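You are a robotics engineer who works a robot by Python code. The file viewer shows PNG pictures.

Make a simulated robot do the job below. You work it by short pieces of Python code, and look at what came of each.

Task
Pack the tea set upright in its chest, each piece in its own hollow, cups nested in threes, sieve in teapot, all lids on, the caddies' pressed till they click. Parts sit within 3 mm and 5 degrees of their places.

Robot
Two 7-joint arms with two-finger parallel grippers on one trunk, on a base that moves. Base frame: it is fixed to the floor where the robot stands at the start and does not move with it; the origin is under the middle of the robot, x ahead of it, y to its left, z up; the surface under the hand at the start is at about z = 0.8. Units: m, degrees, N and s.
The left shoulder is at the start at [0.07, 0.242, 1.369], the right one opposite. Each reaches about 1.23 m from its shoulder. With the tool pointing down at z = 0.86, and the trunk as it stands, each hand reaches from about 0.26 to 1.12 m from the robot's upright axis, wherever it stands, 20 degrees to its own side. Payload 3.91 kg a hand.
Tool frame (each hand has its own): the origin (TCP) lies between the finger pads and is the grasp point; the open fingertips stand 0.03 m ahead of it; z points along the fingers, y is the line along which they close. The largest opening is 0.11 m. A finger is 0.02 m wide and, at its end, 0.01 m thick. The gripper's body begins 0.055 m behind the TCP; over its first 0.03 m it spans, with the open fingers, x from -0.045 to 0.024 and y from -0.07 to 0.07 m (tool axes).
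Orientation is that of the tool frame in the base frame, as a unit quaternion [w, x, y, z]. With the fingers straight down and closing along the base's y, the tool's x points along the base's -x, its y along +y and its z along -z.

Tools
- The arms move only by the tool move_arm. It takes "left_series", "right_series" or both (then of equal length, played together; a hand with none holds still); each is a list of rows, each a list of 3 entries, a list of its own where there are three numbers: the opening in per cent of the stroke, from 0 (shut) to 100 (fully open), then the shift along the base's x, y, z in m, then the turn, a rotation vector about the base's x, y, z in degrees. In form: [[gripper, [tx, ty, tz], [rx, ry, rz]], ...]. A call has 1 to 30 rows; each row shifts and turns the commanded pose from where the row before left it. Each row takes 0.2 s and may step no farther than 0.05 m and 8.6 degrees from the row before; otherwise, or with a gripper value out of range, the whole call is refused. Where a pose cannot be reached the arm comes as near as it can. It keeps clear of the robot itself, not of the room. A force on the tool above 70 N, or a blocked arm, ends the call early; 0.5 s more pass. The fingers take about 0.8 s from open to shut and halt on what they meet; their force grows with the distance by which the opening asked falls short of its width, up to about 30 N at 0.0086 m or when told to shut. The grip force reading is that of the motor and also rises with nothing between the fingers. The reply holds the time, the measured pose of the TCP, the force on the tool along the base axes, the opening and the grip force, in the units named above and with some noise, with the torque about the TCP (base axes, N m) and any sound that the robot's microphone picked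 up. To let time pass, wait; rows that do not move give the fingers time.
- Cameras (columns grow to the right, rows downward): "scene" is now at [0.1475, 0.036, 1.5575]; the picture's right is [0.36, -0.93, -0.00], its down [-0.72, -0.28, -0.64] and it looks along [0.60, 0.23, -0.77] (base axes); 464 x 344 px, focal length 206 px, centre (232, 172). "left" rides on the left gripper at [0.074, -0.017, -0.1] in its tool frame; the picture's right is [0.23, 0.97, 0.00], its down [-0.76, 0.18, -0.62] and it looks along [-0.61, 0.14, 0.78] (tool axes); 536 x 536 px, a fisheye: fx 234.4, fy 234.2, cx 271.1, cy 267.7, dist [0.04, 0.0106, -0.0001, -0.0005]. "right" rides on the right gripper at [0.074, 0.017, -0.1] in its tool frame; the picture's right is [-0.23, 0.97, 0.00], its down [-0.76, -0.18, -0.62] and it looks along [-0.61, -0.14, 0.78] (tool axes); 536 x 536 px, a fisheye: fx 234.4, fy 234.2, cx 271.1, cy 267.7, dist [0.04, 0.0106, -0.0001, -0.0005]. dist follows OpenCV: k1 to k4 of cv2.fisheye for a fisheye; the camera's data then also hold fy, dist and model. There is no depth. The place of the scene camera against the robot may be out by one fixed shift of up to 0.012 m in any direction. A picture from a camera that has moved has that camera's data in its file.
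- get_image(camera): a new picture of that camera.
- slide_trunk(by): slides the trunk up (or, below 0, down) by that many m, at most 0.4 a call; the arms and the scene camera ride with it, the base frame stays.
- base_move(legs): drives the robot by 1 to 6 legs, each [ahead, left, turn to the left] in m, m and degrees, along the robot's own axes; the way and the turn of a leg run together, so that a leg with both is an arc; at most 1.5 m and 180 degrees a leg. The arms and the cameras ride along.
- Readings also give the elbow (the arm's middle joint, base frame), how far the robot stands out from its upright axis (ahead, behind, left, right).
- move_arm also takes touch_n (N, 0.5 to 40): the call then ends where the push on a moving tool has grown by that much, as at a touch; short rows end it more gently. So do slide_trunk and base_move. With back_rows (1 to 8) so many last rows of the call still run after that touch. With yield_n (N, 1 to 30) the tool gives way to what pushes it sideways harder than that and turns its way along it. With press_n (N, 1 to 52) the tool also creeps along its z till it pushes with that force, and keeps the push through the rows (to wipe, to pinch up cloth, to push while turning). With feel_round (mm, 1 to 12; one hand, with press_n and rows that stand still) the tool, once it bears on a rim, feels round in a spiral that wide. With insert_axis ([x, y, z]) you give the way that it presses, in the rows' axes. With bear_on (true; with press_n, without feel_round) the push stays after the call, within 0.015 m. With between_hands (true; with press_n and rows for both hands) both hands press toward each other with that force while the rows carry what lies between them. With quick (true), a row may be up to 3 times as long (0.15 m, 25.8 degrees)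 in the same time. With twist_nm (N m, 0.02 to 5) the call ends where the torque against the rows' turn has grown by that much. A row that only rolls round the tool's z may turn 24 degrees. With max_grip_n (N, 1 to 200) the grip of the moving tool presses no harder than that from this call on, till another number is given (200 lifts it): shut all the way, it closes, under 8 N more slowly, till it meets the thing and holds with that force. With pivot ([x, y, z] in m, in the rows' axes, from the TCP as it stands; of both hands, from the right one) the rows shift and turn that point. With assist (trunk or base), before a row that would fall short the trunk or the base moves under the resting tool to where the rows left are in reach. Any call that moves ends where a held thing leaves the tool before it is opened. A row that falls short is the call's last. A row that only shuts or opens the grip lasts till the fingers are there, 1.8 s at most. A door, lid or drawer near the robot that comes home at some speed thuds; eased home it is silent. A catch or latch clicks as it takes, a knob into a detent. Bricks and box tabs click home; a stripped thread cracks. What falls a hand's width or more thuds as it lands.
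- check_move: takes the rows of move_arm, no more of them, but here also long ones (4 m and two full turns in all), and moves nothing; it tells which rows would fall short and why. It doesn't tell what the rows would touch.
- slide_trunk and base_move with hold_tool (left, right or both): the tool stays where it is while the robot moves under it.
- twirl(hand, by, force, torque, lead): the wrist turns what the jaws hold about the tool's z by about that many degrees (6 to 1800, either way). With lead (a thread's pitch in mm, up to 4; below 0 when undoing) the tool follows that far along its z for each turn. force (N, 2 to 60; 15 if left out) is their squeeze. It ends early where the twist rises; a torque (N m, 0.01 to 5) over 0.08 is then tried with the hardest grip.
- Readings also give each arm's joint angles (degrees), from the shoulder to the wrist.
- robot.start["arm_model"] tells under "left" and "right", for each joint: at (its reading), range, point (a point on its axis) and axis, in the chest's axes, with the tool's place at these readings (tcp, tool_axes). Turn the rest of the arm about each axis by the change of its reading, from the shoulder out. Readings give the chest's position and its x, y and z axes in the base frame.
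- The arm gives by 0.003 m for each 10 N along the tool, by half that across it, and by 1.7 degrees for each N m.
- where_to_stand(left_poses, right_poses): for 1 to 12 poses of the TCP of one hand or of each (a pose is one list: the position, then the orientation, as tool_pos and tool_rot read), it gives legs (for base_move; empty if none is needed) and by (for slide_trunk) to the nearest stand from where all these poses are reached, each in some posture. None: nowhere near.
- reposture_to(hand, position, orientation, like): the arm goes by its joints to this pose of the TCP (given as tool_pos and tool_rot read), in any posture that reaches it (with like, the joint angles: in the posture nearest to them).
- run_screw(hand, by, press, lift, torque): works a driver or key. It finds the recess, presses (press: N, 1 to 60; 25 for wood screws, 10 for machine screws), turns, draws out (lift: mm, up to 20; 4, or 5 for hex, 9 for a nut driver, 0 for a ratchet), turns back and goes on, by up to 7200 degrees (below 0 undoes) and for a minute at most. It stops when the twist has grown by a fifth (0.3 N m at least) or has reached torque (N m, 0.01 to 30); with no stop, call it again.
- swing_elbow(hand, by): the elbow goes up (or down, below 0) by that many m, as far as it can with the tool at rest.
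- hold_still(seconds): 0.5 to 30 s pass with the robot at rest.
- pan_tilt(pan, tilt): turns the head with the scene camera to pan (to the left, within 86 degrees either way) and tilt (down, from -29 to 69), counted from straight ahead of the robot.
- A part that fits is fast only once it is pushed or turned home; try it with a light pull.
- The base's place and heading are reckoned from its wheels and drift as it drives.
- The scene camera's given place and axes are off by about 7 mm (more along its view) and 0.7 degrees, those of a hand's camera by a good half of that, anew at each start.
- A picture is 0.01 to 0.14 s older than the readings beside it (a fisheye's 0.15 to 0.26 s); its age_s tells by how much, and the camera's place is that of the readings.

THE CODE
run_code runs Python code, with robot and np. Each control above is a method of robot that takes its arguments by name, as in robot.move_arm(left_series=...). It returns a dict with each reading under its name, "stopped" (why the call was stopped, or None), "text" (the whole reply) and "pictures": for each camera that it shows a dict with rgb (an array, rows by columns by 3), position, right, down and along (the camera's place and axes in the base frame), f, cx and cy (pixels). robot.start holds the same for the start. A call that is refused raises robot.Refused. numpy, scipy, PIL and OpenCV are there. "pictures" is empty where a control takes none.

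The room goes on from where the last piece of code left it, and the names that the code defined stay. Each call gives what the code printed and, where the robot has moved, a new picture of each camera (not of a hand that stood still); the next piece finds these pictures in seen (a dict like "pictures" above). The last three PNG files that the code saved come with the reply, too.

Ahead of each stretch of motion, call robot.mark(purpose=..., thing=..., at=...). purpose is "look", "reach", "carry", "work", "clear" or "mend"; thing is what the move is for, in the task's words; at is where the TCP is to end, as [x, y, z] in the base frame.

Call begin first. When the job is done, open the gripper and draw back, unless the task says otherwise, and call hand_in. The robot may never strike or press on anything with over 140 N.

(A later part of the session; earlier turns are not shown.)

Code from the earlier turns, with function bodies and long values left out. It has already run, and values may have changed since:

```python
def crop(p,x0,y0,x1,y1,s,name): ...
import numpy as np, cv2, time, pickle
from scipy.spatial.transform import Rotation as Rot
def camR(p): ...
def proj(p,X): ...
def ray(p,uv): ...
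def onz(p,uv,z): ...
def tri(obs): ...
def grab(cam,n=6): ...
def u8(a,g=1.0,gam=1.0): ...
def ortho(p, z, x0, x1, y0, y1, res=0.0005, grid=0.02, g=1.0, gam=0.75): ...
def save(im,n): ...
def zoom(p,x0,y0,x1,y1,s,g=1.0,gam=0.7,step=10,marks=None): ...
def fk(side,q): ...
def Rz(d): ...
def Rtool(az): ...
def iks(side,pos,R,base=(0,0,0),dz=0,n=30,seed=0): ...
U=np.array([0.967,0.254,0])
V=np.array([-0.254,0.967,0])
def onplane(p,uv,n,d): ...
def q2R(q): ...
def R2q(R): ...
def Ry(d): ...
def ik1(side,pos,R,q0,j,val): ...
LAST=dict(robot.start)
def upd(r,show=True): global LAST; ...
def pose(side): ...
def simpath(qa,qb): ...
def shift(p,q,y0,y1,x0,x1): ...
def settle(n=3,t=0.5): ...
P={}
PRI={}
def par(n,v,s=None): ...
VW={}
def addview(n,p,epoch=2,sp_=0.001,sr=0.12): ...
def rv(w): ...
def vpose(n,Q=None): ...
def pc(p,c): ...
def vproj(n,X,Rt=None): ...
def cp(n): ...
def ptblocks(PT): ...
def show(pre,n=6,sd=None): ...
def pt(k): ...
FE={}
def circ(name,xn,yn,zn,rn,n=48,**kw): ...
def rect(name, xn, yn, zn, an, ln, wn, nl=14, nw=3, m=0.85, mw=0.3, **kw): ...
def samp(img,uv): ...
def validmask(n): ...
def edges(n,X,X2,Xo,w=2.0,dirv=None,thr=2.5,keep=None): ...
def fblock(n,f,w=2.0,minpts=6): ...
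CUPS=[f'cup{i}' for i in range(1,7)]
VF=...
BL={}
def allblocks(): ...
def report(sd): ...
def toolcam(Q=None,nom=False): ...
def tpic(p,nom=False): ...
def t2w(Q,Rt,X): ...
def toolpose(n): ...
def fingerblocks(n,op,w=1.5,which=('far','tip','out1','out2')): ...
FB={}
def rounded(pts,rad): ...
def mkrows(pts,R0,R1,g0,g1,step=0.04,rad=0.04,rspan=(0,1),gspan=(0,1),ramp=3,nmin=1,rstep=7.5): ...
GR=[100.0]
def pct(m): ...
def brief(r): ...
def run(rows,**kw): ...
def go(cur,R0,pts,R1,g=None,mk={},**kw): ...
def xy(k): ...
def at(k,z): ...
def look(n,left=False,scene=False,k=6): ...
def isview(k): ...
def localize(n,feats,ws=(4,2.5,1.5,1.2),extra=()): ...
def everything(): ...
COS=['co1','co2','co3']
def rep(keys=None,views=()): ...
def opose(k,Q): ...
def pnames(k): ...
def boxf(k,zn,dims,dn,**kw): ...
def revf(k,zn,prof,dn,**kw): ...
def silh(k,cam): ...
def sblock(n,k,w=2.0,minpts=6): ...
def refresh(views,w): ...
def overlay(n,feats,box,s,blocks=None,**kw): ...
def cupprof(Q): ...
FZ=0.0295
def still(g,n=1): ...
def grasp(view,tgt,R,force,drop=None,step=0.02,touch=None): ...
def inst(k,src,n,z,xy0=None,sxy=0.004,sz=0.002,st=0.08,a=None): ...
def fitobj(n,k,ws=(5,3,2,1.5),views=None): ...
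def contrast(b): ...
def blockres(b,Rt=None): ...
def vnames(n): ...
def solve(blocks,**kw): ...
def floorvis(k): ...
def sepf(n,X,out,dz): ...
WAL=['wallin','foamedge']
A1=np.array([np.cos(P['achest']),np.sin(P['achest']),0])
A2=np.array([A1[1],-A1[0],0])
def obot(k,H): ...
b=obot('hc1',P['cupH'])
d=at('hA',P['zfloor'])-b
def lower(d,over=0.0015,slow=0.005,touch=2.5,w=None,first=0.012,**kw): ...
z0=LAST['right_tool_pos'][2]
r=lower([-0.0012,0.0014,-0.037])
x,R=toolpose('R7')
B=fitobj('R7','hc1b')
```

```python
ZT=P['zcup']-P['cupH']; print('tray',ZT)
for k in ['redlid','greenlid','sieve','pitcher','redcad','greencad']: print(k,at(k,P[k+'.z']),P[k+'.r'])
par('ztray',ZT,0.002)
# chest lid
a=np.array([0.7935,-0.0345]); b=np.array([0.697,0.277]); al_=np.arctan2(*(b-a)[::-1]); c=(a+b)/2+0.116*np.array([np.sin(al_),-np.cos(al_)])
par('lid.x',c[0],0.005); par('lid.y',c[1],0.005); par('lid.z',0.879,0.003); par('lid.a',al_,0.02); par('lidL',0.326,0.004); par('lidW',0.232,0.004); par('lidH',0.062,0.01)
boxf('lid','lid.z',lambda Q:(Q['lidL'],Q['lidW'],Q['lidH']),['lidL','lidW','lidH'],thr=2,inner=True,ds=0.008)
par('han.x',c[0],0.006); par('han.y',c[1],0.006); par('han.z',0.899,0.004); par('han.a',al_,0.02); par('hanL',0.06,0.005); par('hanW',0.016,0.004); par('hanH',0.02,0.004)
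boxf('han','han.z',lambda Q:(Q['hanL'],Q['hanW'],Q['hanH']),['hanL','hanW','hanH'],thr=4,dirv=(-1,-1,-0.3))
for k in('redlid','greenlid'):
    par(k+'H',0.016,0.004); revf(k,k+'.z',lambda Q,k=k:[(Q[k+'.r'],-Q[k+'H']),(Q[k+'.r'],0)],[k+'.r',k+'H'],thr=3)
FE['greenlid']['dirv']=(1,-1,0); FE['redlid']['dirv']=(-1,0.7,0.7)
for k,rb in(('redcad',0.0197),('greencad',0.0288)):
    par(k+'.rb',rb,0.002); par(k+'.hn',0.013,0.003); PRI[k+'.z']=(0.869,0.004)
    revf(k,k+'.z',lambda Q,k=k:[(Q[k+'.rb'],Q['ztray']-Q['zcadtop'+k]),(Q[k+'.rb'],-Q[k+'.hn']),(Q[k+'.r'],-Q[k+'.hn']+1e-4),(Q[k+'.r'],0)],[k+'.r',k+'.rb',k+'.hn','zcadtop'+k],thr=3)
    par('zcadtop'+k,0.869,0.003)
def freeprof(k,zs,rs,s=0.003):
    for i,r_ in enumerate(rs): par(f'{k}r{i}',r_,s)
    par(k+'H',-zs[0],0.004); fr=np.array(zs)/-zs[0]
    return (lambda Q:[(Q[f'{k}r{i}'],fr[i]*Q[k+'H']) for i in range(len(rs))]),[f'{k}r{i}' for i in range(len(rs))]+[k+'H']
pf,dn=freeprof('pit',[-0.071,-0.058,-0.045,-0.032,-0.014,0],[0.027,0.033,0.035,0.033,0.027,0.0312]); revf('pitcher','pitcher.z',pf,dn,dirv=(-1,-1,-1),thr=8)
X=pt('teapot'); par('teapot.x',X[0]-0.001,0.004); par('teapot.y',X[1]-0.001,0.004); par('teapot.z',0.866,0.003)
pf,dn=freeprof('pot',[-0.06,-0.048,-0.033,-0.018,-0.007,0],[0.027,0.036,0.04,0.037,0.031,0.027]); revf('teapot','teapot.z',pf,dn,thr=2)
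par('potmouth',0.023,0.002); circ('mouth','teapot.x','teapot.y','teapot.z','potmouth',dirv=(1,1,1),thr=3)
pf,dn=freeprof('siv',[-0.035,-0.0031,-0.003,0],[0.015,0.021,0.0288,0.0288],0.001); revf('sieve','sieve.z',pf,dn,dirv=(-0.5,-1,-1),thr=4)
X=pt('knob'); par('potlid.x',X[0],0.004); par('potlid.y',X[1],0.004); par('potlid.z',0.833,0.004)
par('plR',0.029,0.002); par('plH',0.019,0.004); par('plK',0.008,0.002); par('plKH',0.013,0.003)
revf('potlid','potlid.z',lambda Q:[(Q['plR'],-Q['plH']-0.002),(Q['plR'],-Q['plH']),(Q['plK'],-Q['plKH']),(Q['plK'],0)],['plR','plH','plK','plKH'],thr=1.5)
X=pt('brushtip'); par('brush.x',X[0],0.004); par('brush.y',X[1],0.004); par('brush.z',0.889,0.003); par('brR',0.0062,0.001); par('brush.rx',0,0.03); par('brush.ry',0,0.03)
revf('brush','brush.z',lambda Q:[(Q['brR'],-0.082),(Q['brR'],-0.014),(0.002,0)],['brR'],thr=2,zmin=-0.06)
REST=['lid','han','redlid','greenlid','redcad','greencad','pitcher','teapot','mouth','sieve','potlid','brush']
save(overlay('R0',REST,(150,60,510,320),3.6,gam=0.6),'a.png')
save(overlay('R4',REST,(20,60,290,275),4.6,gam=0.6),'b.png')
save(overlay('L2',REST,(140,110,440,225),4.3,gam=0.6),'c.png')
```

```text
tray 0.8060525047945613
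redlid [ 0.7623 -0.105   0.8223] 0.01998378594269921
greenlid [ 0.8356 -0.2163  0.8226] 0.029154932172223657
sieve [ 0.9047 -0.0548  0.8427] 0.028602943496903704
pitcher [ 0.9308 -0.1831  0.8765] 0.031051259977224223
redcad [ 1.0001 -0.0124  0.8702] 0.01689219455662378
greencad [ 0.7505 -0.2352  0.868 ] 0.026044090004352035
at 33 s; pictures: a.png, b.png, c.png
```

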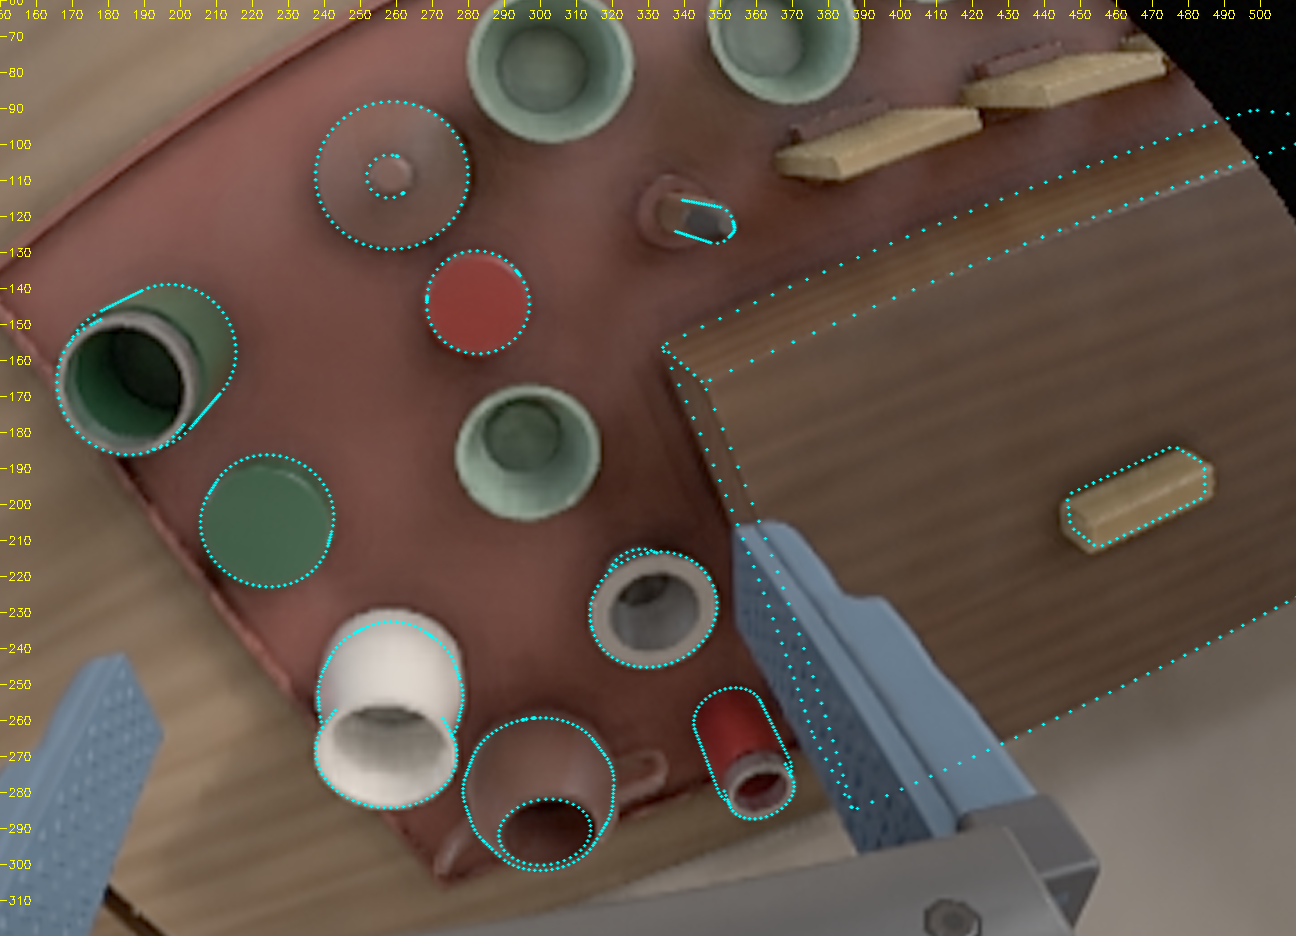

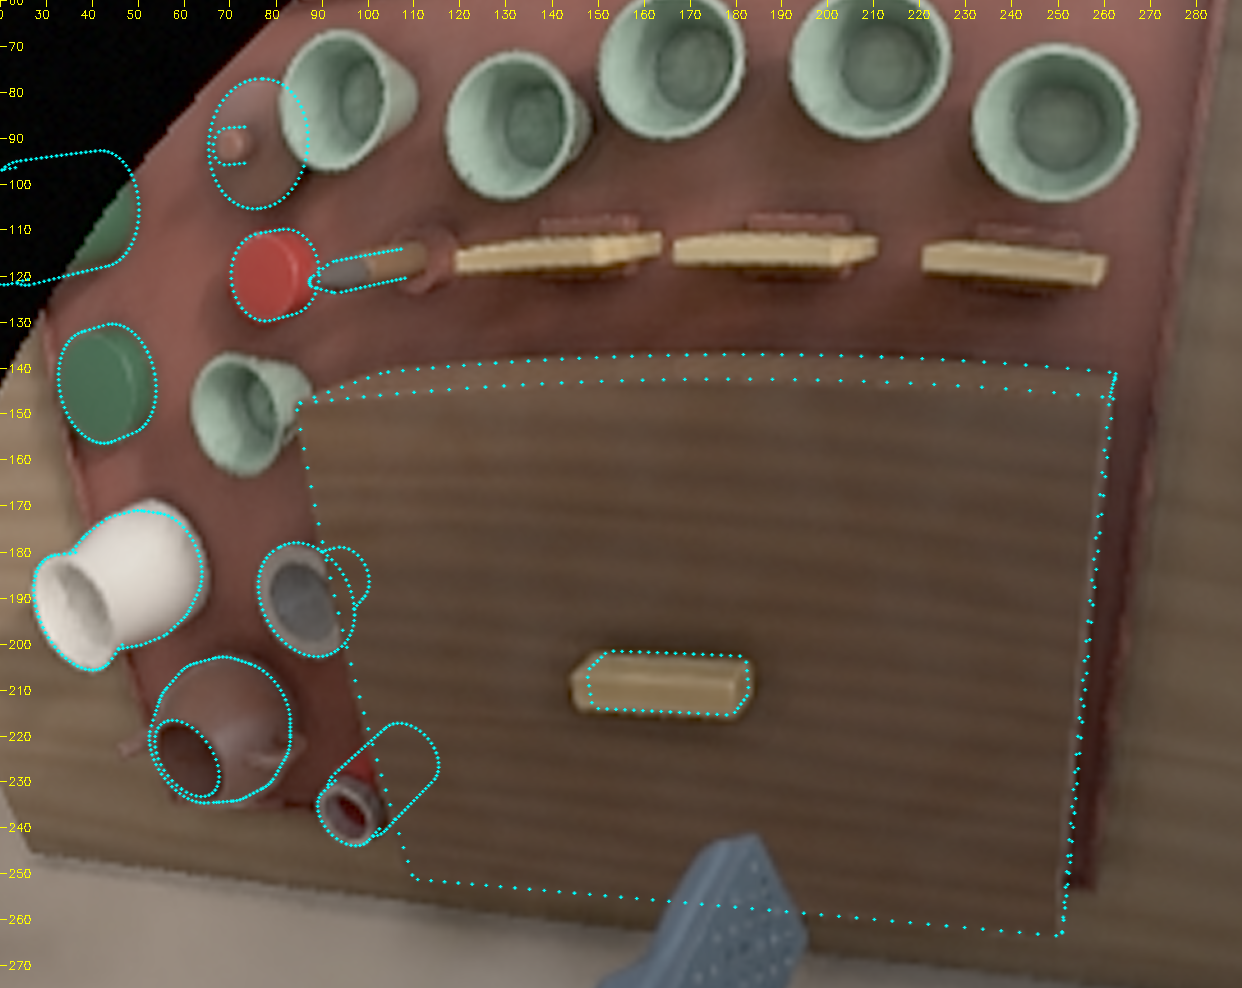

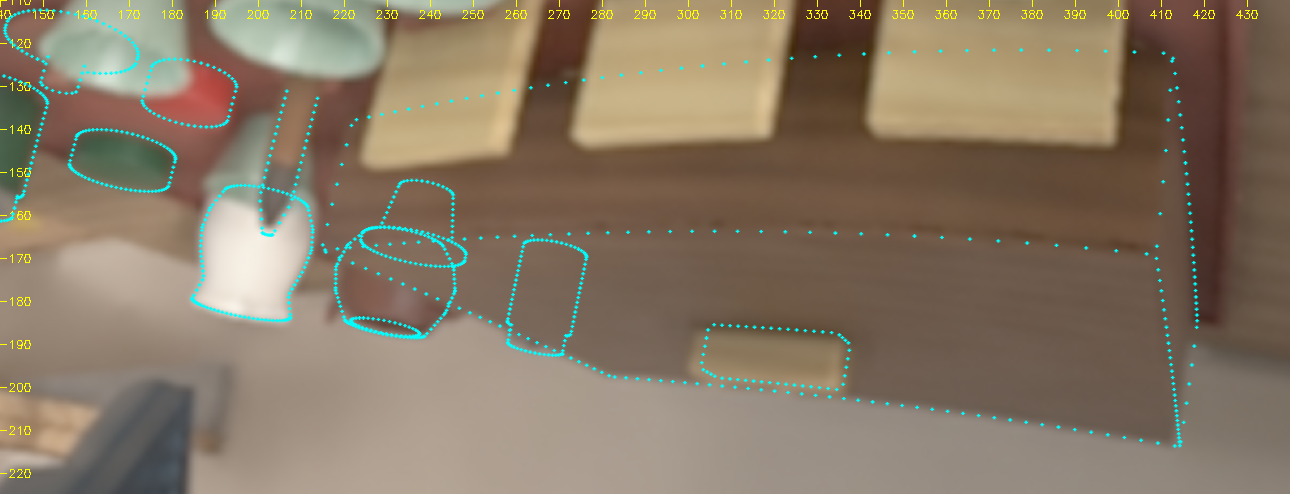

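```python
def sdf(k,X):
    F=FE[k]; R,t=opose(k,P); Y=(X-t)@R
    if F['kind']=='box':
        D=np.array(F['dims'](P)); q=np.abs(Y+[0,0,D[2]/2])-D/2
        return np.linalg.norm(np.maximum(q,0),axis=-1)+np.minimum(q.max(-1),0)
    pr=np.array(F['prof'](P)); pl=np.vstack([[0,pr[0,1]],pr,[0,pr[-1,1]]]); q=np.stack([np.hypot(Y[...,0],Y[...,1]),Y[...,2]],-1); d=np.full(q.shape[:-1],9.)
    for a,b in zip(pl[:-1],pl[1:]):
        e=b-a; f=np.clip(((q-a)@e)/(e@e+1e-18),0,1); d=np.minimum(d,np.linalg.norm(q-a-f[...,None]*e,axis=-1))
    ins=(q[...,1]>pr[0,1])&(q[...,1]<pr[-1,1])&(q[...,0]<np.interp(q[...,1],pr[:,1],pr[:,0]))
    return np.where(ins,-d,d)
SOL0=CUPS+COS+['lid','han','redlid','greenlid','redcad','greencad','pitcher','teapot','sieve','potlid','brush']
SCN={n:list(SOL0) for n in VW}
def unocc(n,X,skip=None):
    c=vpose(n)[1]; d=c-X; L=np.linalg.norm(d,axis=1,keepdims=True); d=d/L; s=np.arange(0.004,0.30,0.003); Y=X[:,None]+d[:,None]*s[None,:,None]; ok=np.ones(len(X),bool)
    for k in SCN.get(n,[]):
        if k==skip or (skip=='mouth' and k=='teapot') or (skip,k) in(('han','lid'),): continue
        t=opose(k,P)[1]; rad=0.25 if k.endswith('lid') and FE[k]['kind']=='box' else 0.11
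        near=np.linalg.norm(np.cross(t-X,d),axis=1)<rad
        if near.any(): ok[near]&=~((sdf(k,Y[near])<0.0018)&(s[None]<L[near])).any(1)
    return ok
_edges=edges; CURF=[None]
def edges(n,X,X2,Xo,w=2.0,dirv=None,thr=2.5,keep=None):
    if CURF[0] is not None: keep=unocc(n,X,CURF[0])&(True if keep is None else keep)
    return _edges(n,X,X2,Xo,w,dirv,thr,keep)
_sblock=sblock; _fblock=fblock
def sblock(n,k,w=2.0,minpts=6):
    CURF[0]=k
    try: return _sblock(n,k,w,minpts)
    finally: CURF[0]=None
def fblock(n,k,w=2.0,minpts=6):
    CURF[0]=k
    try: return _fblock(n,k,w,minpts)
    finally: CURF[0]=None
SCN['R6']=[]; SCN['R7']=[]
P['pitr0']=0.033; P['pitr1']=0.035; PRI['pitr0']=(0.033,0.003); P['teapot.y']+=0.001; P['hanL']=0.064; P['hanW']=0.018
for n in('R0','R2','R3','R4'): VF[n]=list(dict.fromkeys(VF[n]+REST))
VF['L2']+=['han','lid','pitcher']; VF['L3']+=['han','lid','pitcher','greencad']; VF['L0']+=['han','lid','pitcher','teapot']; VF['R5']+=['lid']
t0=time.time()
for w in(3,2.2,1.5):
    refresh(['R0','R2','R3','R4','L0','L2','L3','R5'],w); sd=solve(everything(),iters=3,cov=True)
print(time.time()-t0)
rep([k.split('.')[0] for k in sd if k.startswith(('lid','han','red','green','pit','pot','tea','siv','sie','pl','br','zcad','ztr')) and not k.startswith('brushh')])
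save(overlay('R0',REST,(150,60,510,320),3.6,BL['R0'],gam=0.6),'a.png')
```

```text
n 9380 med 0.12 rms<1.5 0.341 frac>1 0.062
n 9316 med 0.115 rms<1.5 0.318 frac>1 0.044
n 9247 med 0.11 rms<1.5 0.308 frac>1 0.028
11.072779178619385
mright [ 1.11 -1.38  0.54] [ 0.02  0.25 -0.11] ('+-', array([0.17, 0.53, 0.63, 0.06, 0.06, 0.05]))
{'bright': (203.54, 34.64), 'redlid.x': (763.12, 0.81), 'redlid.y': (-105.26, 0.85), 'redlid.z': (822.33, 0.96), 'redlid.r': (19.18, 0.12), 'redlidH': (16.67, 0.89), 'greenlid.x': (836.14, 0.95), 'greenlid.y': (-216.21, 1.02), 'greenlid.z': (822.08, 0.94), 'greenlid.r': (28.95, 0.11), 'greenlidH': (14.92, 0.61), 'sieve.x': (904.47, 0.88), 'sieve.y': (-54.76, 0.87), 'sieve.z': (843.3, 0.86), 'sivr0': (15.95, 0.44), 'sivr1': (21.17, 0.97), 'sivr2': (27.66, 0.19), 'sivr3': (28.32, 0.15), 'sivH': (35.94, 1.07), 'pitcher.x': (930.13, 0.99), 'pitcher.y': (-182.91, 1.03), 'pitcher.z': (876.84, 0.8), 'pitr0': (34.64, 0.16), 'pitr1': (34.17, 0.24), 'pitr2': (34.82, 0.16), 'pitr3': (31.23, 0.3), 'pitr4': (26.13, 0.34), 'pitr5': (30.95, 0.11), 'pitH': (67.55, 0.34), 'greencad.x': (750.5, 0.92), 'greencad.y': (-234.58, 1.0), 'greencad.z': (868.29, 0.84), 'greencad.r': (26.02, 0.09), 'greencad.rb': (27.19, 0.14), 'greencad.hn': (14.9, 1.7), 'zcadtopgreencad': (867.36, 0.45), 'lid.x': (856.48, 0.72), 'lid.y': (154.14, 0.67), 'lid.z': (879.72, 0.77), 'lid.a': (106.71, 0.07), 'lidL': (325.81, 0.55), 'lidW': (231.67, 0.45), 'lidH': (64.87, 0.23), 'han.x': (856.44, 0.72), 'han.y': (153.86, 0.69), 'han.z': (901.23, 0.79), 'han.a': (106.77, 0.24), 'hanL': (67.37, 0.35), 'hanW': (14.84, 0.26), 'hanH': (18.83, 0.28), 'redcad.x': (999.64, 0.98), 'redcad.y': (-12.05, 0.91), 'redcad.z': (870.14, 0.9), 'redcad.r': (16.67, 0.23), 'redcad.rb': (20.15, 0.16), 'redcad.hn': (14.59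, 1.09), 'zcadtopredcad': (866.08, 0.58), 'teapot.x': (1005.85, 1.03), 'teapot.y': (-119.68, 1.01), 'teapot.z': (864.95, 0.82), 'potr0': (25.4, 1.06), 'potr1': (37.52, 0.37), 'potr2': (40.19, 0.21), 'potr3': (39.09, 0.22), 'potr4': (33.21, 0.3), 'potr5': (24.26, 0.65), 'potH': (64.47, 0.92), 'potmouth': (23.97, 0.13), 'potlid.x': (705.46, 0.8), 'potlid.y': (-125.58, 0.85), 'potlid.z': (835.61, 1.3), 'plR': (28.3, 0.08), 'plH': (19.78, 1.07), 'plK': (6.01, 0.17), 'plKH': (12.99, 3.0), 'brush.x': (739.61, 0.73), 'brush.y': (-22.89, 0.77), 'brush.z': (888.82, 0.84), 'brush.rx': (-32.02, 12.86), 'brush.ry': (-12.21, 4.81), 'brR': (6.58, 0.08)}
at 33 s; pictures: a.png
```

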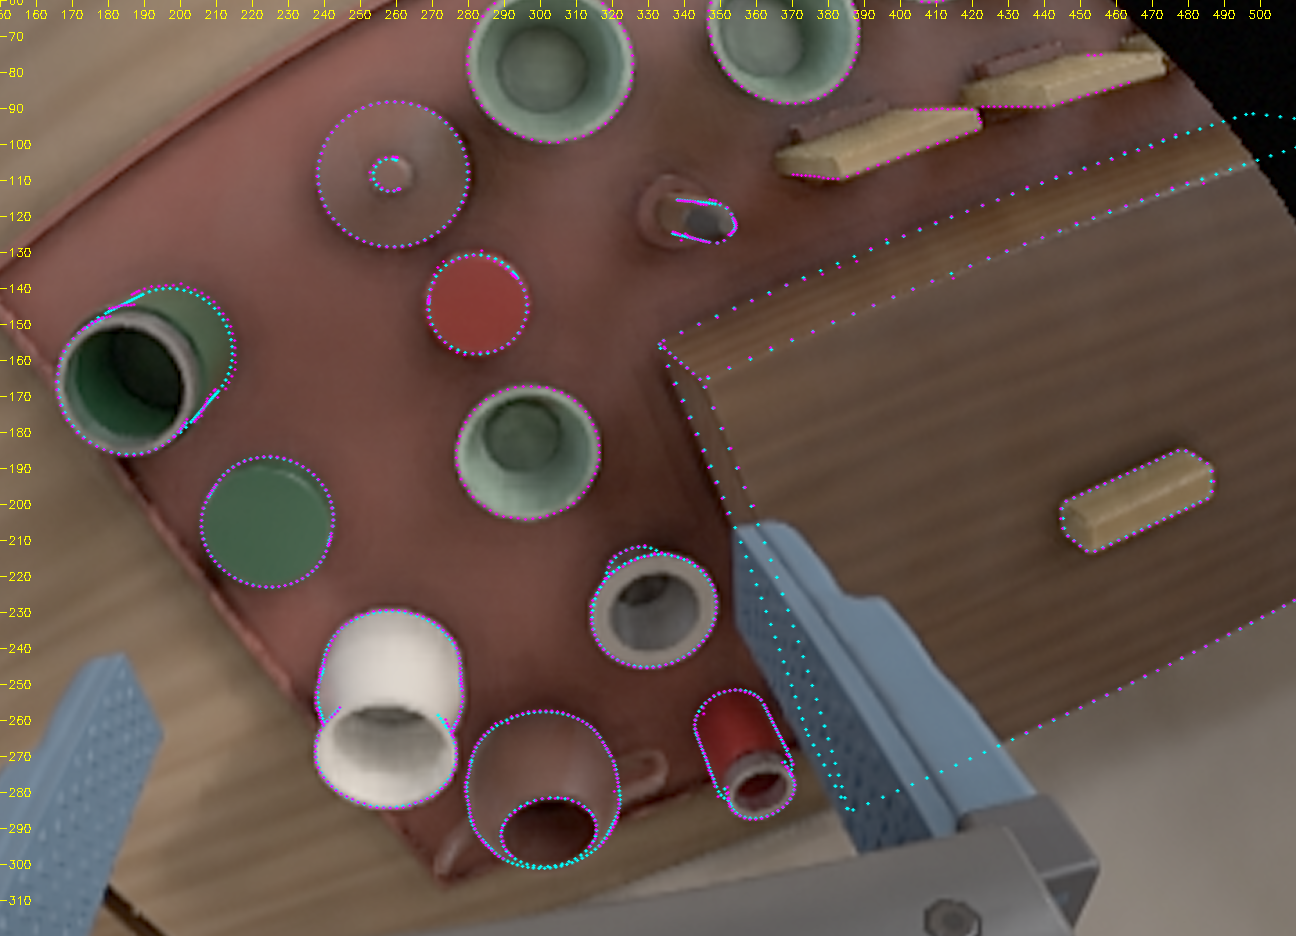

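```python
def fixbox(k,c,ztop,a,dims):
    par(k+'.x',c[0]); par(k+'.y',c[1]); par(k+'.z',ztop); par(k+'.a',a); boxf(k,k+'.z',lambda Q,d=dims:d,[])
def chestboxes():
    global A1,A2
    a=P['achest']; A1=np.array([np.cos(a),np.sin(a),0]); A2=np.array([A1[1],-A1[0],0]); c=at('ch',0)
    for i,s in enumerate((-1,1)):
        fixbox(f'wl{i}',c+A2*s*(P['chWi']/2+0.004),P['zwall'],a,(P['chLi']+0.016,0.008,0.036))
        fixbox(f'ws{i}',c+A1*s*(P['chLi']/2+0.004),P['zwall'],a,(0.008,P['chWi']+0.016,0.036))
    fixbox('foam',c,P['zfoam'],a,(P['chLi'],P['chWi'],0.02))
chestboxes()
fixbox('tray',(0.82,0.0),P['ztray'],np.radians(105.6),(0.62,0.5,0.01)); fixbox('backwall',U[:2]*1.13+V[:2]*0,2.0,np.radians(104.7),(2,0.1,2))
FIX=['wl0','wl1','ws0','ws1','foam','tray','backwall']
def place(k,src,x,y,z,a=None):
    F=dict(FE[src]); F['zn']=k+'.z'; FE[k]=F; par(k+'.x',x,0.002); par(k+'.y',y,0.002); par(k+'.z',z,0.002); par(k+'.rx',0,0.03); par(k+'.ry',0,0.03)
    if a is not None: par(k+'.a',a,0.03)
place('pA1','cup1',P['hA.x'],P['hA.y'],P['zfloor']+P['cupH'])
SCENE=[k for k in SOL0 if k!='cup1']+['pA1']
def handpts(op):
    Q=[]
    for s in(-1,1):
        for x in(-0.01,-0.005,0,0.005,0.01):
            for z in np.arange(0.03,-0.056,-0.005):
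                t=0.0105 if z>0.002 else 0.015 if z>-0.04 else 0.024
                for y in(0,t/2,t): Q.append([x,s*(op/2+y),z])
    for x in np.linspace(-0.045,0.024,6):
        for y in np.linspace(-0.075,0.075,12): Q.append([x,y,-0.055])
    return np.array(Q)
def clearance(poses,op,skip=(),held=None,show=0.012):
    H=handpts(op); out={}
    for x,R in poses:
        X=H@R.T+x
        for k in SCENE+FIX:
            if k in skip: continue
            if FE[k]['kind']=='rev' and np.linalg.norm(xy(k)-x[:2])>0.16: continue
            out[k]=min(out.get(k,9),sdf(k,X).min())
            if held is not None and k not in('foam','tray'): out[k+'*']=min(out.get(k+'*',9),sdf(k,held@R.T+x).min())
    o={k:round(float(v*1000),1) for k,v in out.items() if v<show}; print('clearance mm',o); return min(out.values())
def along(x,R,rows,sub=3):
    out=[]; x=np.array(x,float)
    for g,d,w in rows:
        for i in range(sub): x=x+np.array(d)/sub; R=rv(np.radians(w)/sub)@R; out.append((x,R))
    return out
def vert(x,R,h=0.05): return [(np.array(x)+[0,0,z],R) for z in np.arange(0,h,0.003)]
def cograsp(k): return at(k,P['zco']+FZ-0.02),Rtool(np.degrees(P[k+'.a']))
def leave(view,gopen,hov,R1,g1,purpose_thing,endat,up=0.06,cruise=0.955,dz=0):
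    """let go, draw back upward and flow on to the hover over the next thing"""
    x,R=toolpose(view) if isinstance(view,str) else view
    robot.mark(purpose='clear',thing=purpose_thing[0],at=(x+[0,0,up]).tolist())
    r=run(still(pct(gopen)))
    robot.mark(purpose='reach',thing=purpose_thing[1],at=[float(a) for a in endat])
    zc=max(cruise,x[2]+up,hov[2])
    pts=[x,np.r_[x[:2],zc],np.r_[hov[:2],zc]]+([hov] if zc-hov[2]>0.002 else [])
    rows=mkrows(pts,R,R1,pct(gopen),pct(g1),step=0.045,rad=[min(0.05,zc-x[2]-0.02),0.04],rspan=(0.15,0.9),gspan=(0.2,0.8))
    c=clearance(along(x,R,rows)[6:],max(gopen,g1))
    t=robot.check_move(right_series=rows)['text']
    if t!='every row is in reach': print(t); return None
    return run(rows)
g,Rg=cograsp('co1'); clearance(vert(g,Rg),0.02)
leave('R7',0.061,g+[0,0,0.045],Rg,0.022,('cup','coaster'),g)
look('R8'); SCN['R8']=list(SCENE)
```

```text
clearance mm {'co1': 6.4}
t 34.0 stop None pos [0.4362, 0.5682, 0.8701] F [0.1, 0.3, 0.6] T [0.0, -0.02, -0.03] open 0.061 gf 0.0 q [54.3, -0.9, -83.0, 67.0, 54.3, -82.3, -7.6] elb [0.5309, 0.0794, 1.1521] trunk [-0.909, 0.031]
   >> right_mean force: [-0.08, -0.15, 0.78]
clearance mm {'lid': 11.9}
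t 38.9 stop None pos [0.6674, 0.2276, 0.9231] F [0.5, -0.4, -1.1] T [0.0, 0.01, -0.01] open 0.027 gf 0.0 q [51.9, 40.2, -77.1, 99.8, 59.6, -82.4, -11.4] elb [0.6722, -0.2691, 1.202] trunk [-0.909, 0.031]
at 39 s; pictures: scene, right
```

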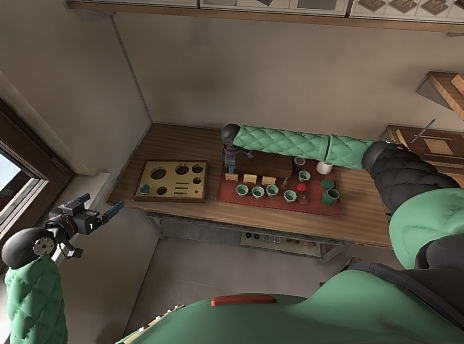

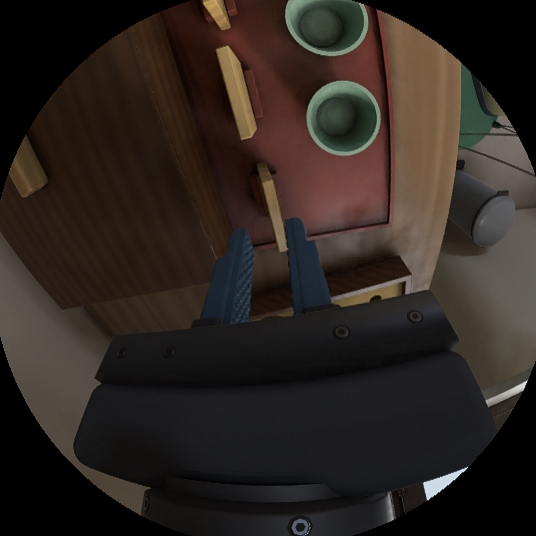

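```python
print(LAST['right_opening'])
SCN['R8']=[k for k in SCENE]
localize('R8',['cup2','cup3','co2','co3'])
FB['R8']=fingerblocks('R8',LAST['right_opening'],2)
inst('co1b','co1','R8',P['zco'],xy('co1'),0.002,0.0005,0.04,P['co1.a']); SCN['R8'].remove('co1')
B=fitobj('R8','co1b',ws=(3,2,1.5)); print(at('co1',P['zco']),np.degrees([P['co1.a'],P['co1b.a']]),toolpose('R8')[0])
print([(b['f'],np.round(np.median(blockres(b)),2)) for b in FB['R8']])
save(overlay('R8',['co1b','co2','co3','cup2','cup3','lid'],(170,0,400,280),4,BL['R8']+B+FB['R8'],gam=0.6),'a.png')
```

```text
0.0228
n 143 med 0.073 rms<1.5 0.197 frac>1 0.0
R8 [ 0.8  -1.69  0.51] [-0.06 -0.03  0.11] 
[('cup2', 58, 0.05), ('cup3', 34, 0.06), ('co2', 42, 0.11), ('co3', 9, 0.12)]
n 6 med 0.122 rms<1.5 0.84 frac>1 0.333
co1b top [0.6698 0.2279 0.8669] tilt [-0.0638  0.1929] in tool [-1.1032 -2.8187 56.3502] sd {'co1b.x': 0.59, 'co1b.y': 1.92, 'co1b.z': 0.5, 'co1b.a': 16.41, 'co1b.rx': 39.66, 'co1b.ry': 27.95}
[0.6683 0.2279 0.8669] [105.815  105.2093] [0.6675 0.2263 0.9233]
[('fingfar-1', np.float64(0.31)), ('fingtip-1', np.float64(0.41)), ('fingout1-1', np.float64(-0.28)), ('fingout2-1', np.float64(-0.03)), ('fingout11', np.float64(-2.0)), ('fingout21', np.float64(-0.52))]
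at 39 s; pictures: a.png
```

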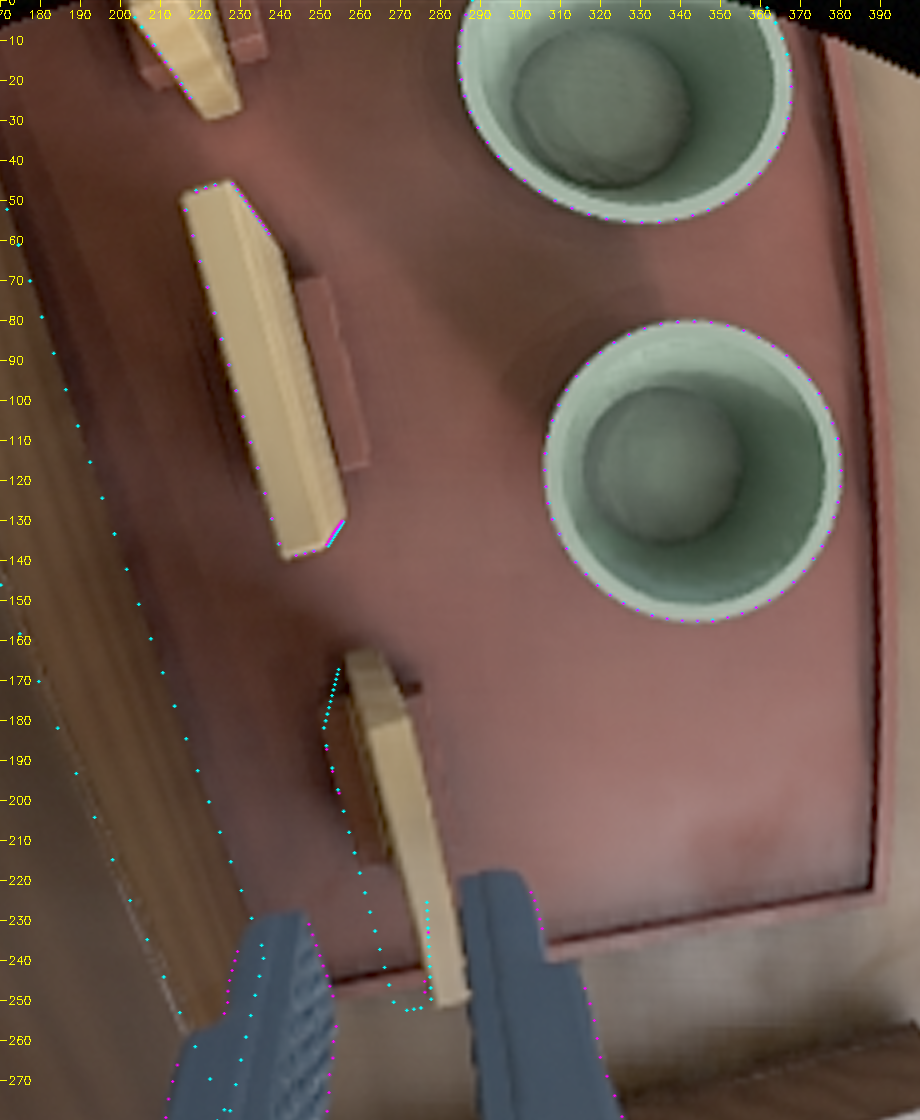

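```python
inst('co1b','co1','R8',P['zco'],xy('co1')-0.006*U[:2],0.003,0.0007,0.08,P['co1.a']); w=-0.11*V
par('co1b.rx',w[0],0.05); par('co1b.ry',w[1],0.05); FE['co1b']['zmin']=-0.07; FE['co1b']['thr']=5
B=fitobj('R8','co1b',ws=(3,2,1.5)); R_,t_=opose('co1b',P)
print('top shift u,v',(t_-at('co1',P['zco']))@U,(t_-at('co1',P['zco']))@V,'bottom',(obot('co1b',0.06)-at('co1',P['zco']))@U,(obot('co1b',0.06)-at('co1',P['zco']))@V,np.degrees(P['co1b.a']))
save(overlay('R8',['co1b'],(225,150,325,265),9,B,gam=0.6),'a.png')
```

```text
n 53 med 0.117 rms<1.5 0.232 frac>1 0.0
co1b top [0.6619 0.2261 0.867 ] tilt [ 1.5681 -5.8541] in tool [-1.5562  5.2327 56.2645] sd {'co1b.x': 0.22, 'co1b.y': 0.74, 'co1b.z': 0.65, 'co1b.a': 3.25, 'co1b.rx': 13.97, 'co1b.ry': 5.13}
top shift u,v -0.006604371514091019 -7.38952440427021e-05 bottom -0.0002710347723358054 -4.310580129903628e-05 106.18572795284054
at 39 s; pictures: a.png
```

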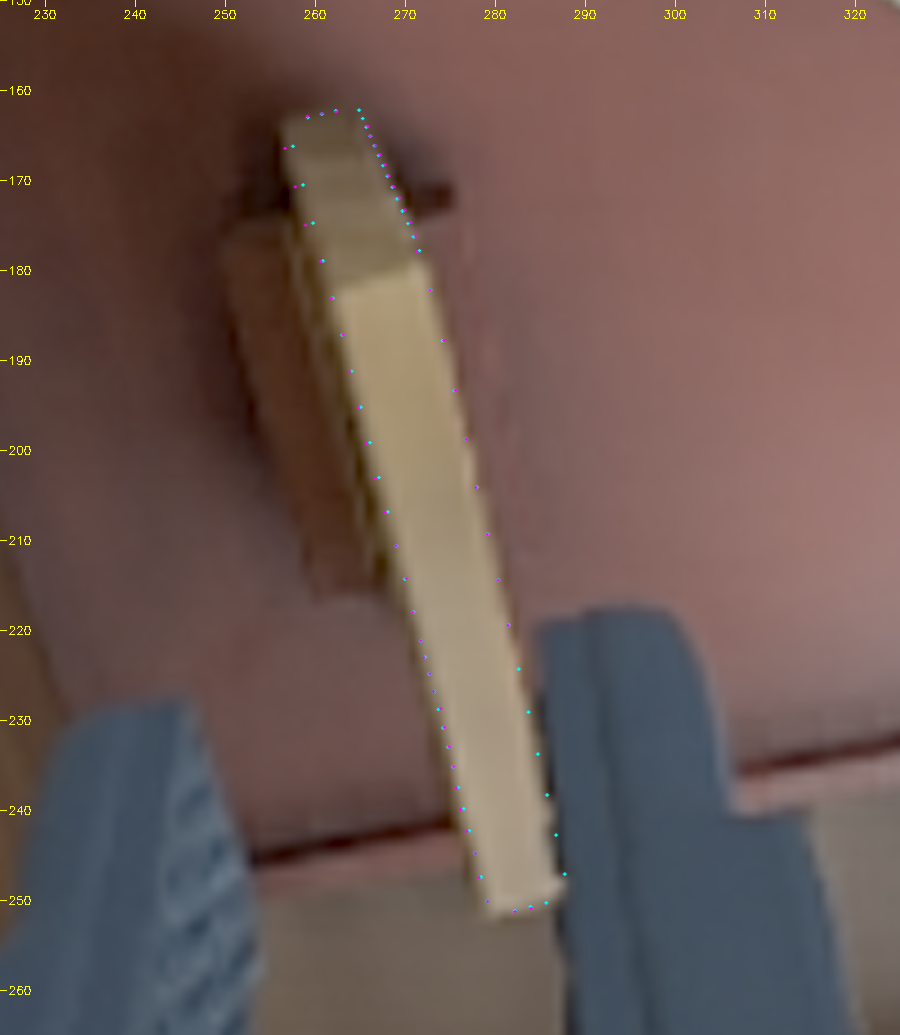

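```python
def solidpts(k):
    F=FE[k]; R,t=opose(k,P)
    if F['kind']=='box':
        D=np.array(F['dims'](P)); g=[np.linspace(-.5,.5,max(2,int(d/0.012)+1)) for d in D]; A=np.array(np.meshgrid(*g)).reshape(3,-1).T; A=A[(np.abs(A)>0.499).any(1)]; X=A*D-[0,0,D[2]/2]
    else:
        pr=np.array(F['prof'](P)); zs=np.unique(np.r_[pr[:,1],np.arange(pr[0,1],0,0.01)]); th=np.arange(16)*np.pi/8
        X=np.array([[np.interp(z,pr[:,1],pr[:,0])*np.cos(a),np.interp(z,pr[:,1],pr[:,0])*np.sin(a),z] for z in zs for a in th])
    return X@R.T+t
def grasp(view,tgt,R,force,op=None,skip=(),step=0.02,minc=0.001):
    cur,Rc=toolpose(view); tgt=np.array(tgt,float); h=cur[2]-tgt[2]; g=GR[0] if op is None else pct(op)
    rows=mkrows([cur,tgt+[0,0,h*0.65],tgt],Rc,R,g,g,step=step,rad=0.01,rspan=(0,0.4),ramp=2)
    c=clearance(along(cur,Rc,rows),g/100*0.11,skip)
    if c<minc: print('too tight, not moving'); return None
    r=run(rows)
    if r['stopped'] or np.linalg.norm(r['right_wrist_force'])>4: print('contact on the way down'); return None
    return run(still(0),max_grip_n=force)
def carry(k,g,Rg,hov,R1,thing,endat,cruise=0.935,straight=0.025,step=0.04):
    held=(solidpts(k)-g)@Rg
    if k in SCENE: SCENE.remove(k)
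    zc=max(cruise,hov[2]); pts=[g,np.r_[g[:2],zc],np.r_[hov[:2],zc]]+([hov] if zc-hov[2]>0.002 else [])
    rows=mkrows(pts,Rg,R1,0,0,step=step,rad=[min(0.06,zc-g[2]-straight),0.035],rspan=(0.15,0.85))
    c=clearance(along(g,Rg,rows),LAST['right_opening'],held=held)
    t=robot.check_move(right_series=rows)['text']
    if t!='every row is in reach' or c<0.001: print(t,c); return None
    robot.mark(purpose='carry',thing=thing,at=[float(a) for a in endat])
    return run(rows)
AZ=np.degrees(P['achest']); RC=Rtool(AZ)
SCENE.remove('co1'); SCENE.append('co1b')
g,Rg=cograsp('co1')
r=grasp('R8',g,Rg,20,op=0.03)
if r and 0.004<r['right_opening']<0.009:
    SCENE.remove('co1b')
    r=carry('co1',g,Rg,at('slot3',0.914),RC,'coaster',at('slot3',0.878))
    if r: look('R9',left=True); SCN['R9']=list(SCENE); SCN['LR9']=list(SCENE)
```

```text
clearance mm {'co1b': 4.7}
t 40.7 stop None pos [0.6684, 0.2291, 0.8754] F [0.2, 0.3, -0.2] T [0.0, 0.02, 0.0] open 0.0295 gf 0.1 q [49.5, 38.7, -77.8, 96.0, 57.2, -79.0, -12.1] elb [0.6629, -0.2641, 1.1819] trunk [-0.909, 0.031]
t 42.0 stop None pos [0.6686, 0.2289, 0.8753] F [0.2, 0.3, 1.5] T [-0.02, -0.02, 0.01] open 0.007 gf 22.2 q [49.5, 38.7, -77.7, 95.9, 57.5, -79.0, -12.3] elb [0.6629, -0.2641, 1.1819] trunk [-0.909, 0.031]
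   >> right_mean force: [0.04, 0.25, 0.43]
clearance mm {}
t 45.3 stop None pos [0.5412, 0.4333, 0.9108] F [-0.5, 0.4, 0.1] T [0.02, 0.02, -0.01] open 0.007 gf 22.2 q [54.5, 17.0, -80.3, 85.9, 56.0, -85.5, -8.8] elb [0.6232, -0.0611, 1.1617] trunk [-0.909, 0.031]
at 46 s; pictures: scene, right
```

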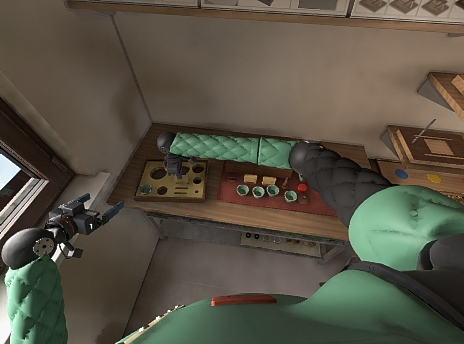

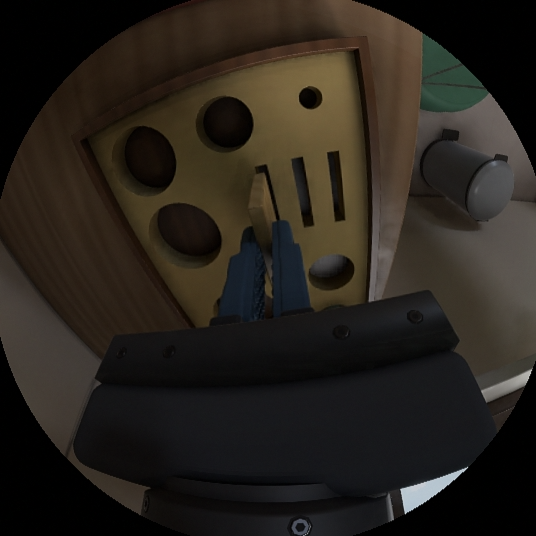

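```python
localize('R9',['hred','hgreen','hpit','hB','brushhole','slot1','slot2','hredF','hgreenF','hpitF','foamedge'],ws=(5,3,2,1.2))
def locleft(n,feats=('hred','hgreen','hpot','hB','brushhole','hpit','wallin')):
    for i in range(6): P[f'{n}.{i}']=P[f'L4.{i}']
    localize(n,feats,ws=(2,1.5,1.2)); BL.pop(n); VF.pop(n)
locleft('LR9',('hpot','hB','brushhole','hgreen','wallin'))
x,R=toolpose('R9'); print(x,Rot.from_matrix(R@RC.T).as_rotvec(degrees=True))
inst('h','co1','R9',x[2]-0.0095,a=P['achest'],sxy=0.001,sz=0.001,st=0.02); FE['h']['zmin']=-0.07; FE['h']['dirv']=None; FE['h']['thr']=1.5; FE['h']['inner']=True; P['coH']=0.0594; PRI['coH']=(0.0594,0.0003)
save(overlay('R9',['h','slot3','slot2'],(215,140,345,300),7,gam=0.5),'a.png')
save(overlay('LR9',['h','slot3','slot2'],(180,65,270,155),11,gam=0.6),'b.png')
```

```text
n 415 med 0.147 rms<1.5 0.275 frac>1 0.01
R9 [-0.32 -0.06 -0.54] [ 0.18  0.05 -0.14] 
[('hred', 46, 0.16), ('hgreen', 50, 0.14), ('hpit', 46, 0.17), ('hB', 46, 0.1), ('brushhole', 15, 0.22), ('slot1', 34, 0.12), ('slot2', 34, 0.12), ('hredF', 18, 0.15), ('hgreenF', 17, 0.1), ('hpitF', 17, 0.18), ('foamedge', 92, 0.21)]
n 184 med 0.088 rms<1.5 0.287 frac>1 0.022
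LR9 [-0.65  0.35  0.32] [ 0.08 -0.05 -0.05] 
[('hpot', 52, 0.08), ('hB', 53, 0.1), ('brushhole', 19, 0.08), ('hgreen', 18, 0.32), ('wallin', 42, 0.07)]
[0.5402 0.4344 0.9109] [ 0.3667  0.0184 -0.1488]
at 46 s; pictures: a.png, b.png
```

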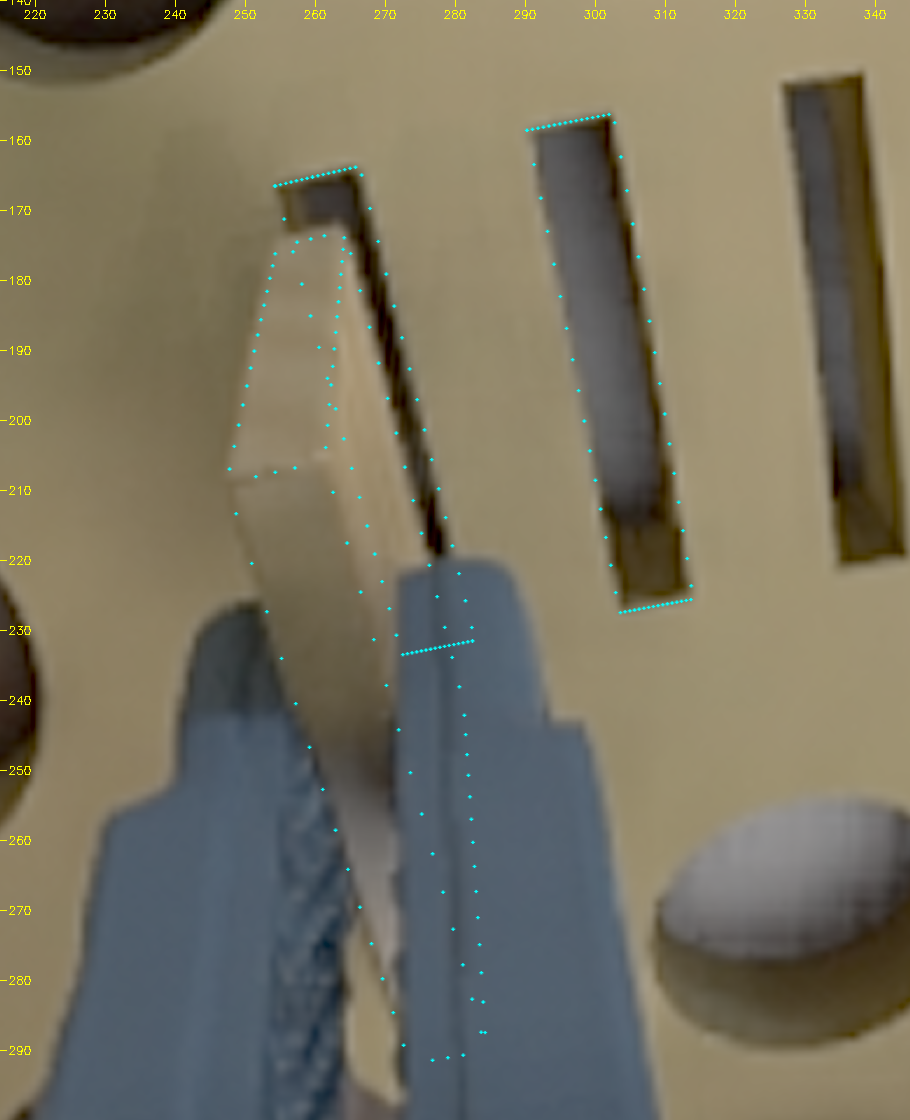

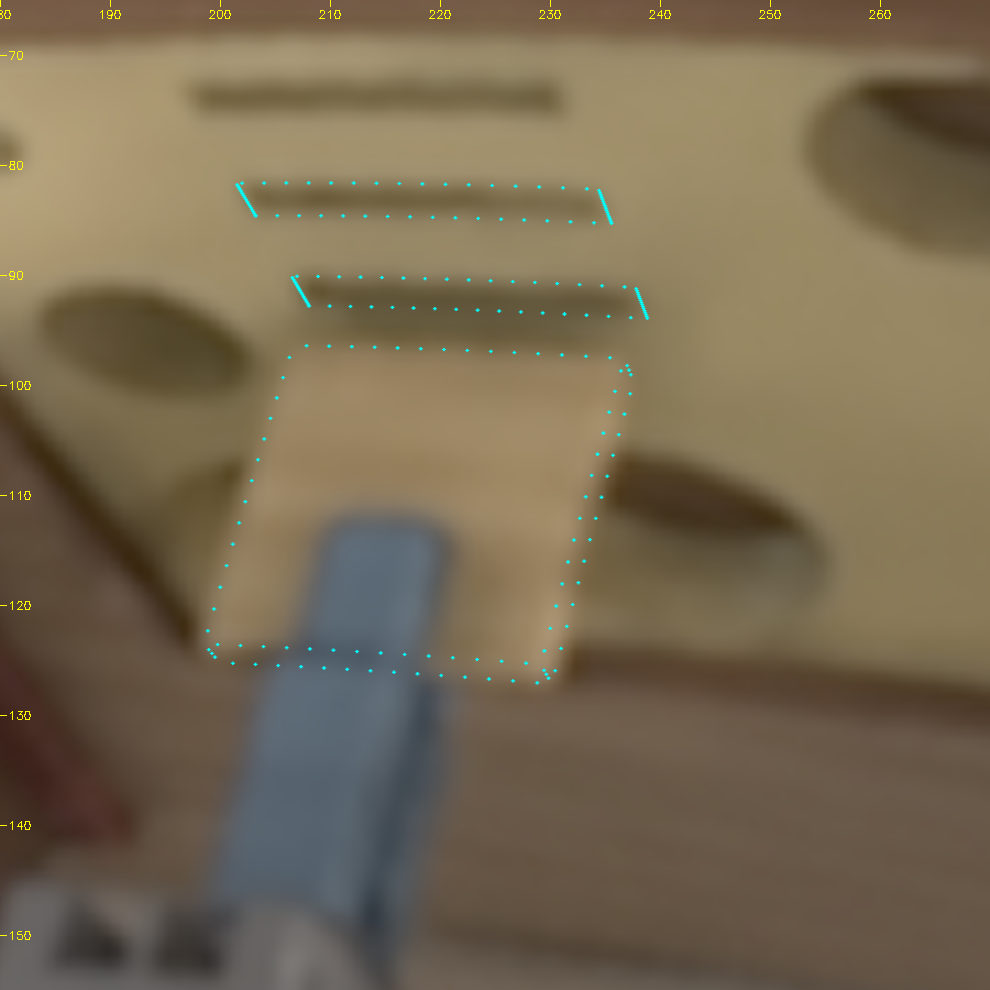

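```python
def maskleft(n):
    VW[n].pop('mask',None); m=validmask(n); im=VW[n]['p']['rgb']
    blue=(im[...,2]>im[...,0]*1.15+2)&(im[...,2]>im[...,1]*1.02); m[cv2.dilate(blue.astype(np.uint8),np.ones((7,7),np.uint8))>0]=0
def globalfit(views=None,ws=(1.5,)):
    global sd
    for w in ws:
        refresh(views or [],w); sd=solve(everything(),iters=3,cov=True)
    chestboxes()
FB['R8']=[b for b in FB['R8'] if b['f']!='fingout11']
globalfit(['R9','R8'],(1.5,1.2)); rep(['zfoam','zfloor','slot1','slot2','slot3','slotL','slotW','achest','hred','hgreen','hpit','brushhole','f'],['R9'])
locleft('LR9',('hpot','hB','brushhole','wallin')); maskleft('LR9')
def coaster_in_hand(n,slot):
    x,R=toolpose(n)
    inst('h','co1',n,x[2]-0.0095,a=P['achest'],sxy=0.001,sz=0.001,st=0.01); F=FE['h']; F['zmin']=-0.07; F['dirv']=None; F['thr']=2.5; F['inner']=False; F['ds']=0.002
    B=fitobj(n,'h',ws=(2.5,1.5,1.2),views=[n,'L'+n])
    b=obot('h',P['coH']); d=at(slot,P['zfloor'])-b
    print('to go: along',round(d@A1*1000,2),'across',round(d@A2*1000,2),'down',round(d[2]*1000,2),'yaw',np.degrees(P['achest']-P['h.a']),'| tool-based',(at(slot,0)-x)@A1*1000,(at(slot,0)-x)@A2*1000)
    return d,B
d,B=coaster_in_hand('R9','slot3')
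save(overlay('R9',['h','slot3','slot2'],(215,140,345,300),7,B,gam=0.5),'a.png')
save(overlay('LR9',['h','slot3','slot2'],(180,65,270,155),11,B,gam=0.6),'b.png')
```

```text
n 9855 med 0.11 rms<1.5 0.304 frac>1 0.027
n 9854 med 0.111 rms<1.5 0.303 frac>1 0.026
mright [ 1.07 -1.52  0.3 ] [-0.    0.27 -0.11] ('+-', array([0.15, 0.52, 0.6 , 0.05, 0.05, 0.04]))
R9 [-0.38  0.36 -0.38] [ 0.11  0.05 -0.12] 
{'hred.x': (582.9, 0.42), 'hred.y': (376.14, 0.49), 'zfoam': (828.98, 0.82), 'hred.r': (21.27, 0.06), 'hgreen.x': (648.91, 0.46), 'hgreen.y': (410.14, 0.52), 'hgreen.r': (30.25, 0.08), 'hpit.x': (613.32, 0.45), 'hpit.y': (479.92, 0.57), 'hpit.r': (36.28, 0.09), 'brushhole.x': (525.59, 0.42), 'brushhole.y': (346.92, 0.49), 'brushhole.r': (8.31, 0.09), 'slot1.x': (488.24, 0.43), 'slot1.y': (410.45, 0.53), 'achest': (112.62, 0.07), 'slotL': (62.01, 0.21), 'slotW': (9.53, 0.09), 'slot2.x': (514.13, 0.42), 'slot2.y': (421.26, 0.53), 'slot3.x': (540.0, 0.42), 'slot3.y': (432.11, 0.55), 'zfloor': (807.71, 0.84), 'f.hw': (9.39, 0.29), 'f.d': (0.5, 0.09), 'f.z': (29.67, 0.73), 'f.hwo': (9.41, 0.34), 'f.t1': (10.46, 0.2), 'f.hw2': (9.94, 0.3), 'f.t2': (14.65, 0.11)}
n 166 med 0.095 rms<1.5 0.188 frac>1 0.0
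LR9 [-0.67  0.29  0.37] [ 0.1  -0.04 -0.03] 
[('hpot', 52, 0.08), ('hB', 53, 0.11), ('brushhole', 19, 0.09), ('wallin', 42, 0.11)]
n 162 med 0.159 rms<1.5 0.325 frac>1 0.025
h top [0.5401 0.4339 0.9018] tilt [-0.3055 -0.2942] in tool [0.8153 0.2994 9.2062] sd {'h.x': 0.13, 'h.y': 0.19, 'h.z': 0.21, 'h.a': 4.33, 'h.rx': 4.6, 'h.ry': 2.42}
to go: along -1.21 across -0.94 down -34.69 yaw -0.3571111245009982 | tool-based -2.387887271715655 -1.0679345081366098
at 46 s; pictures: a.png, b.png
```

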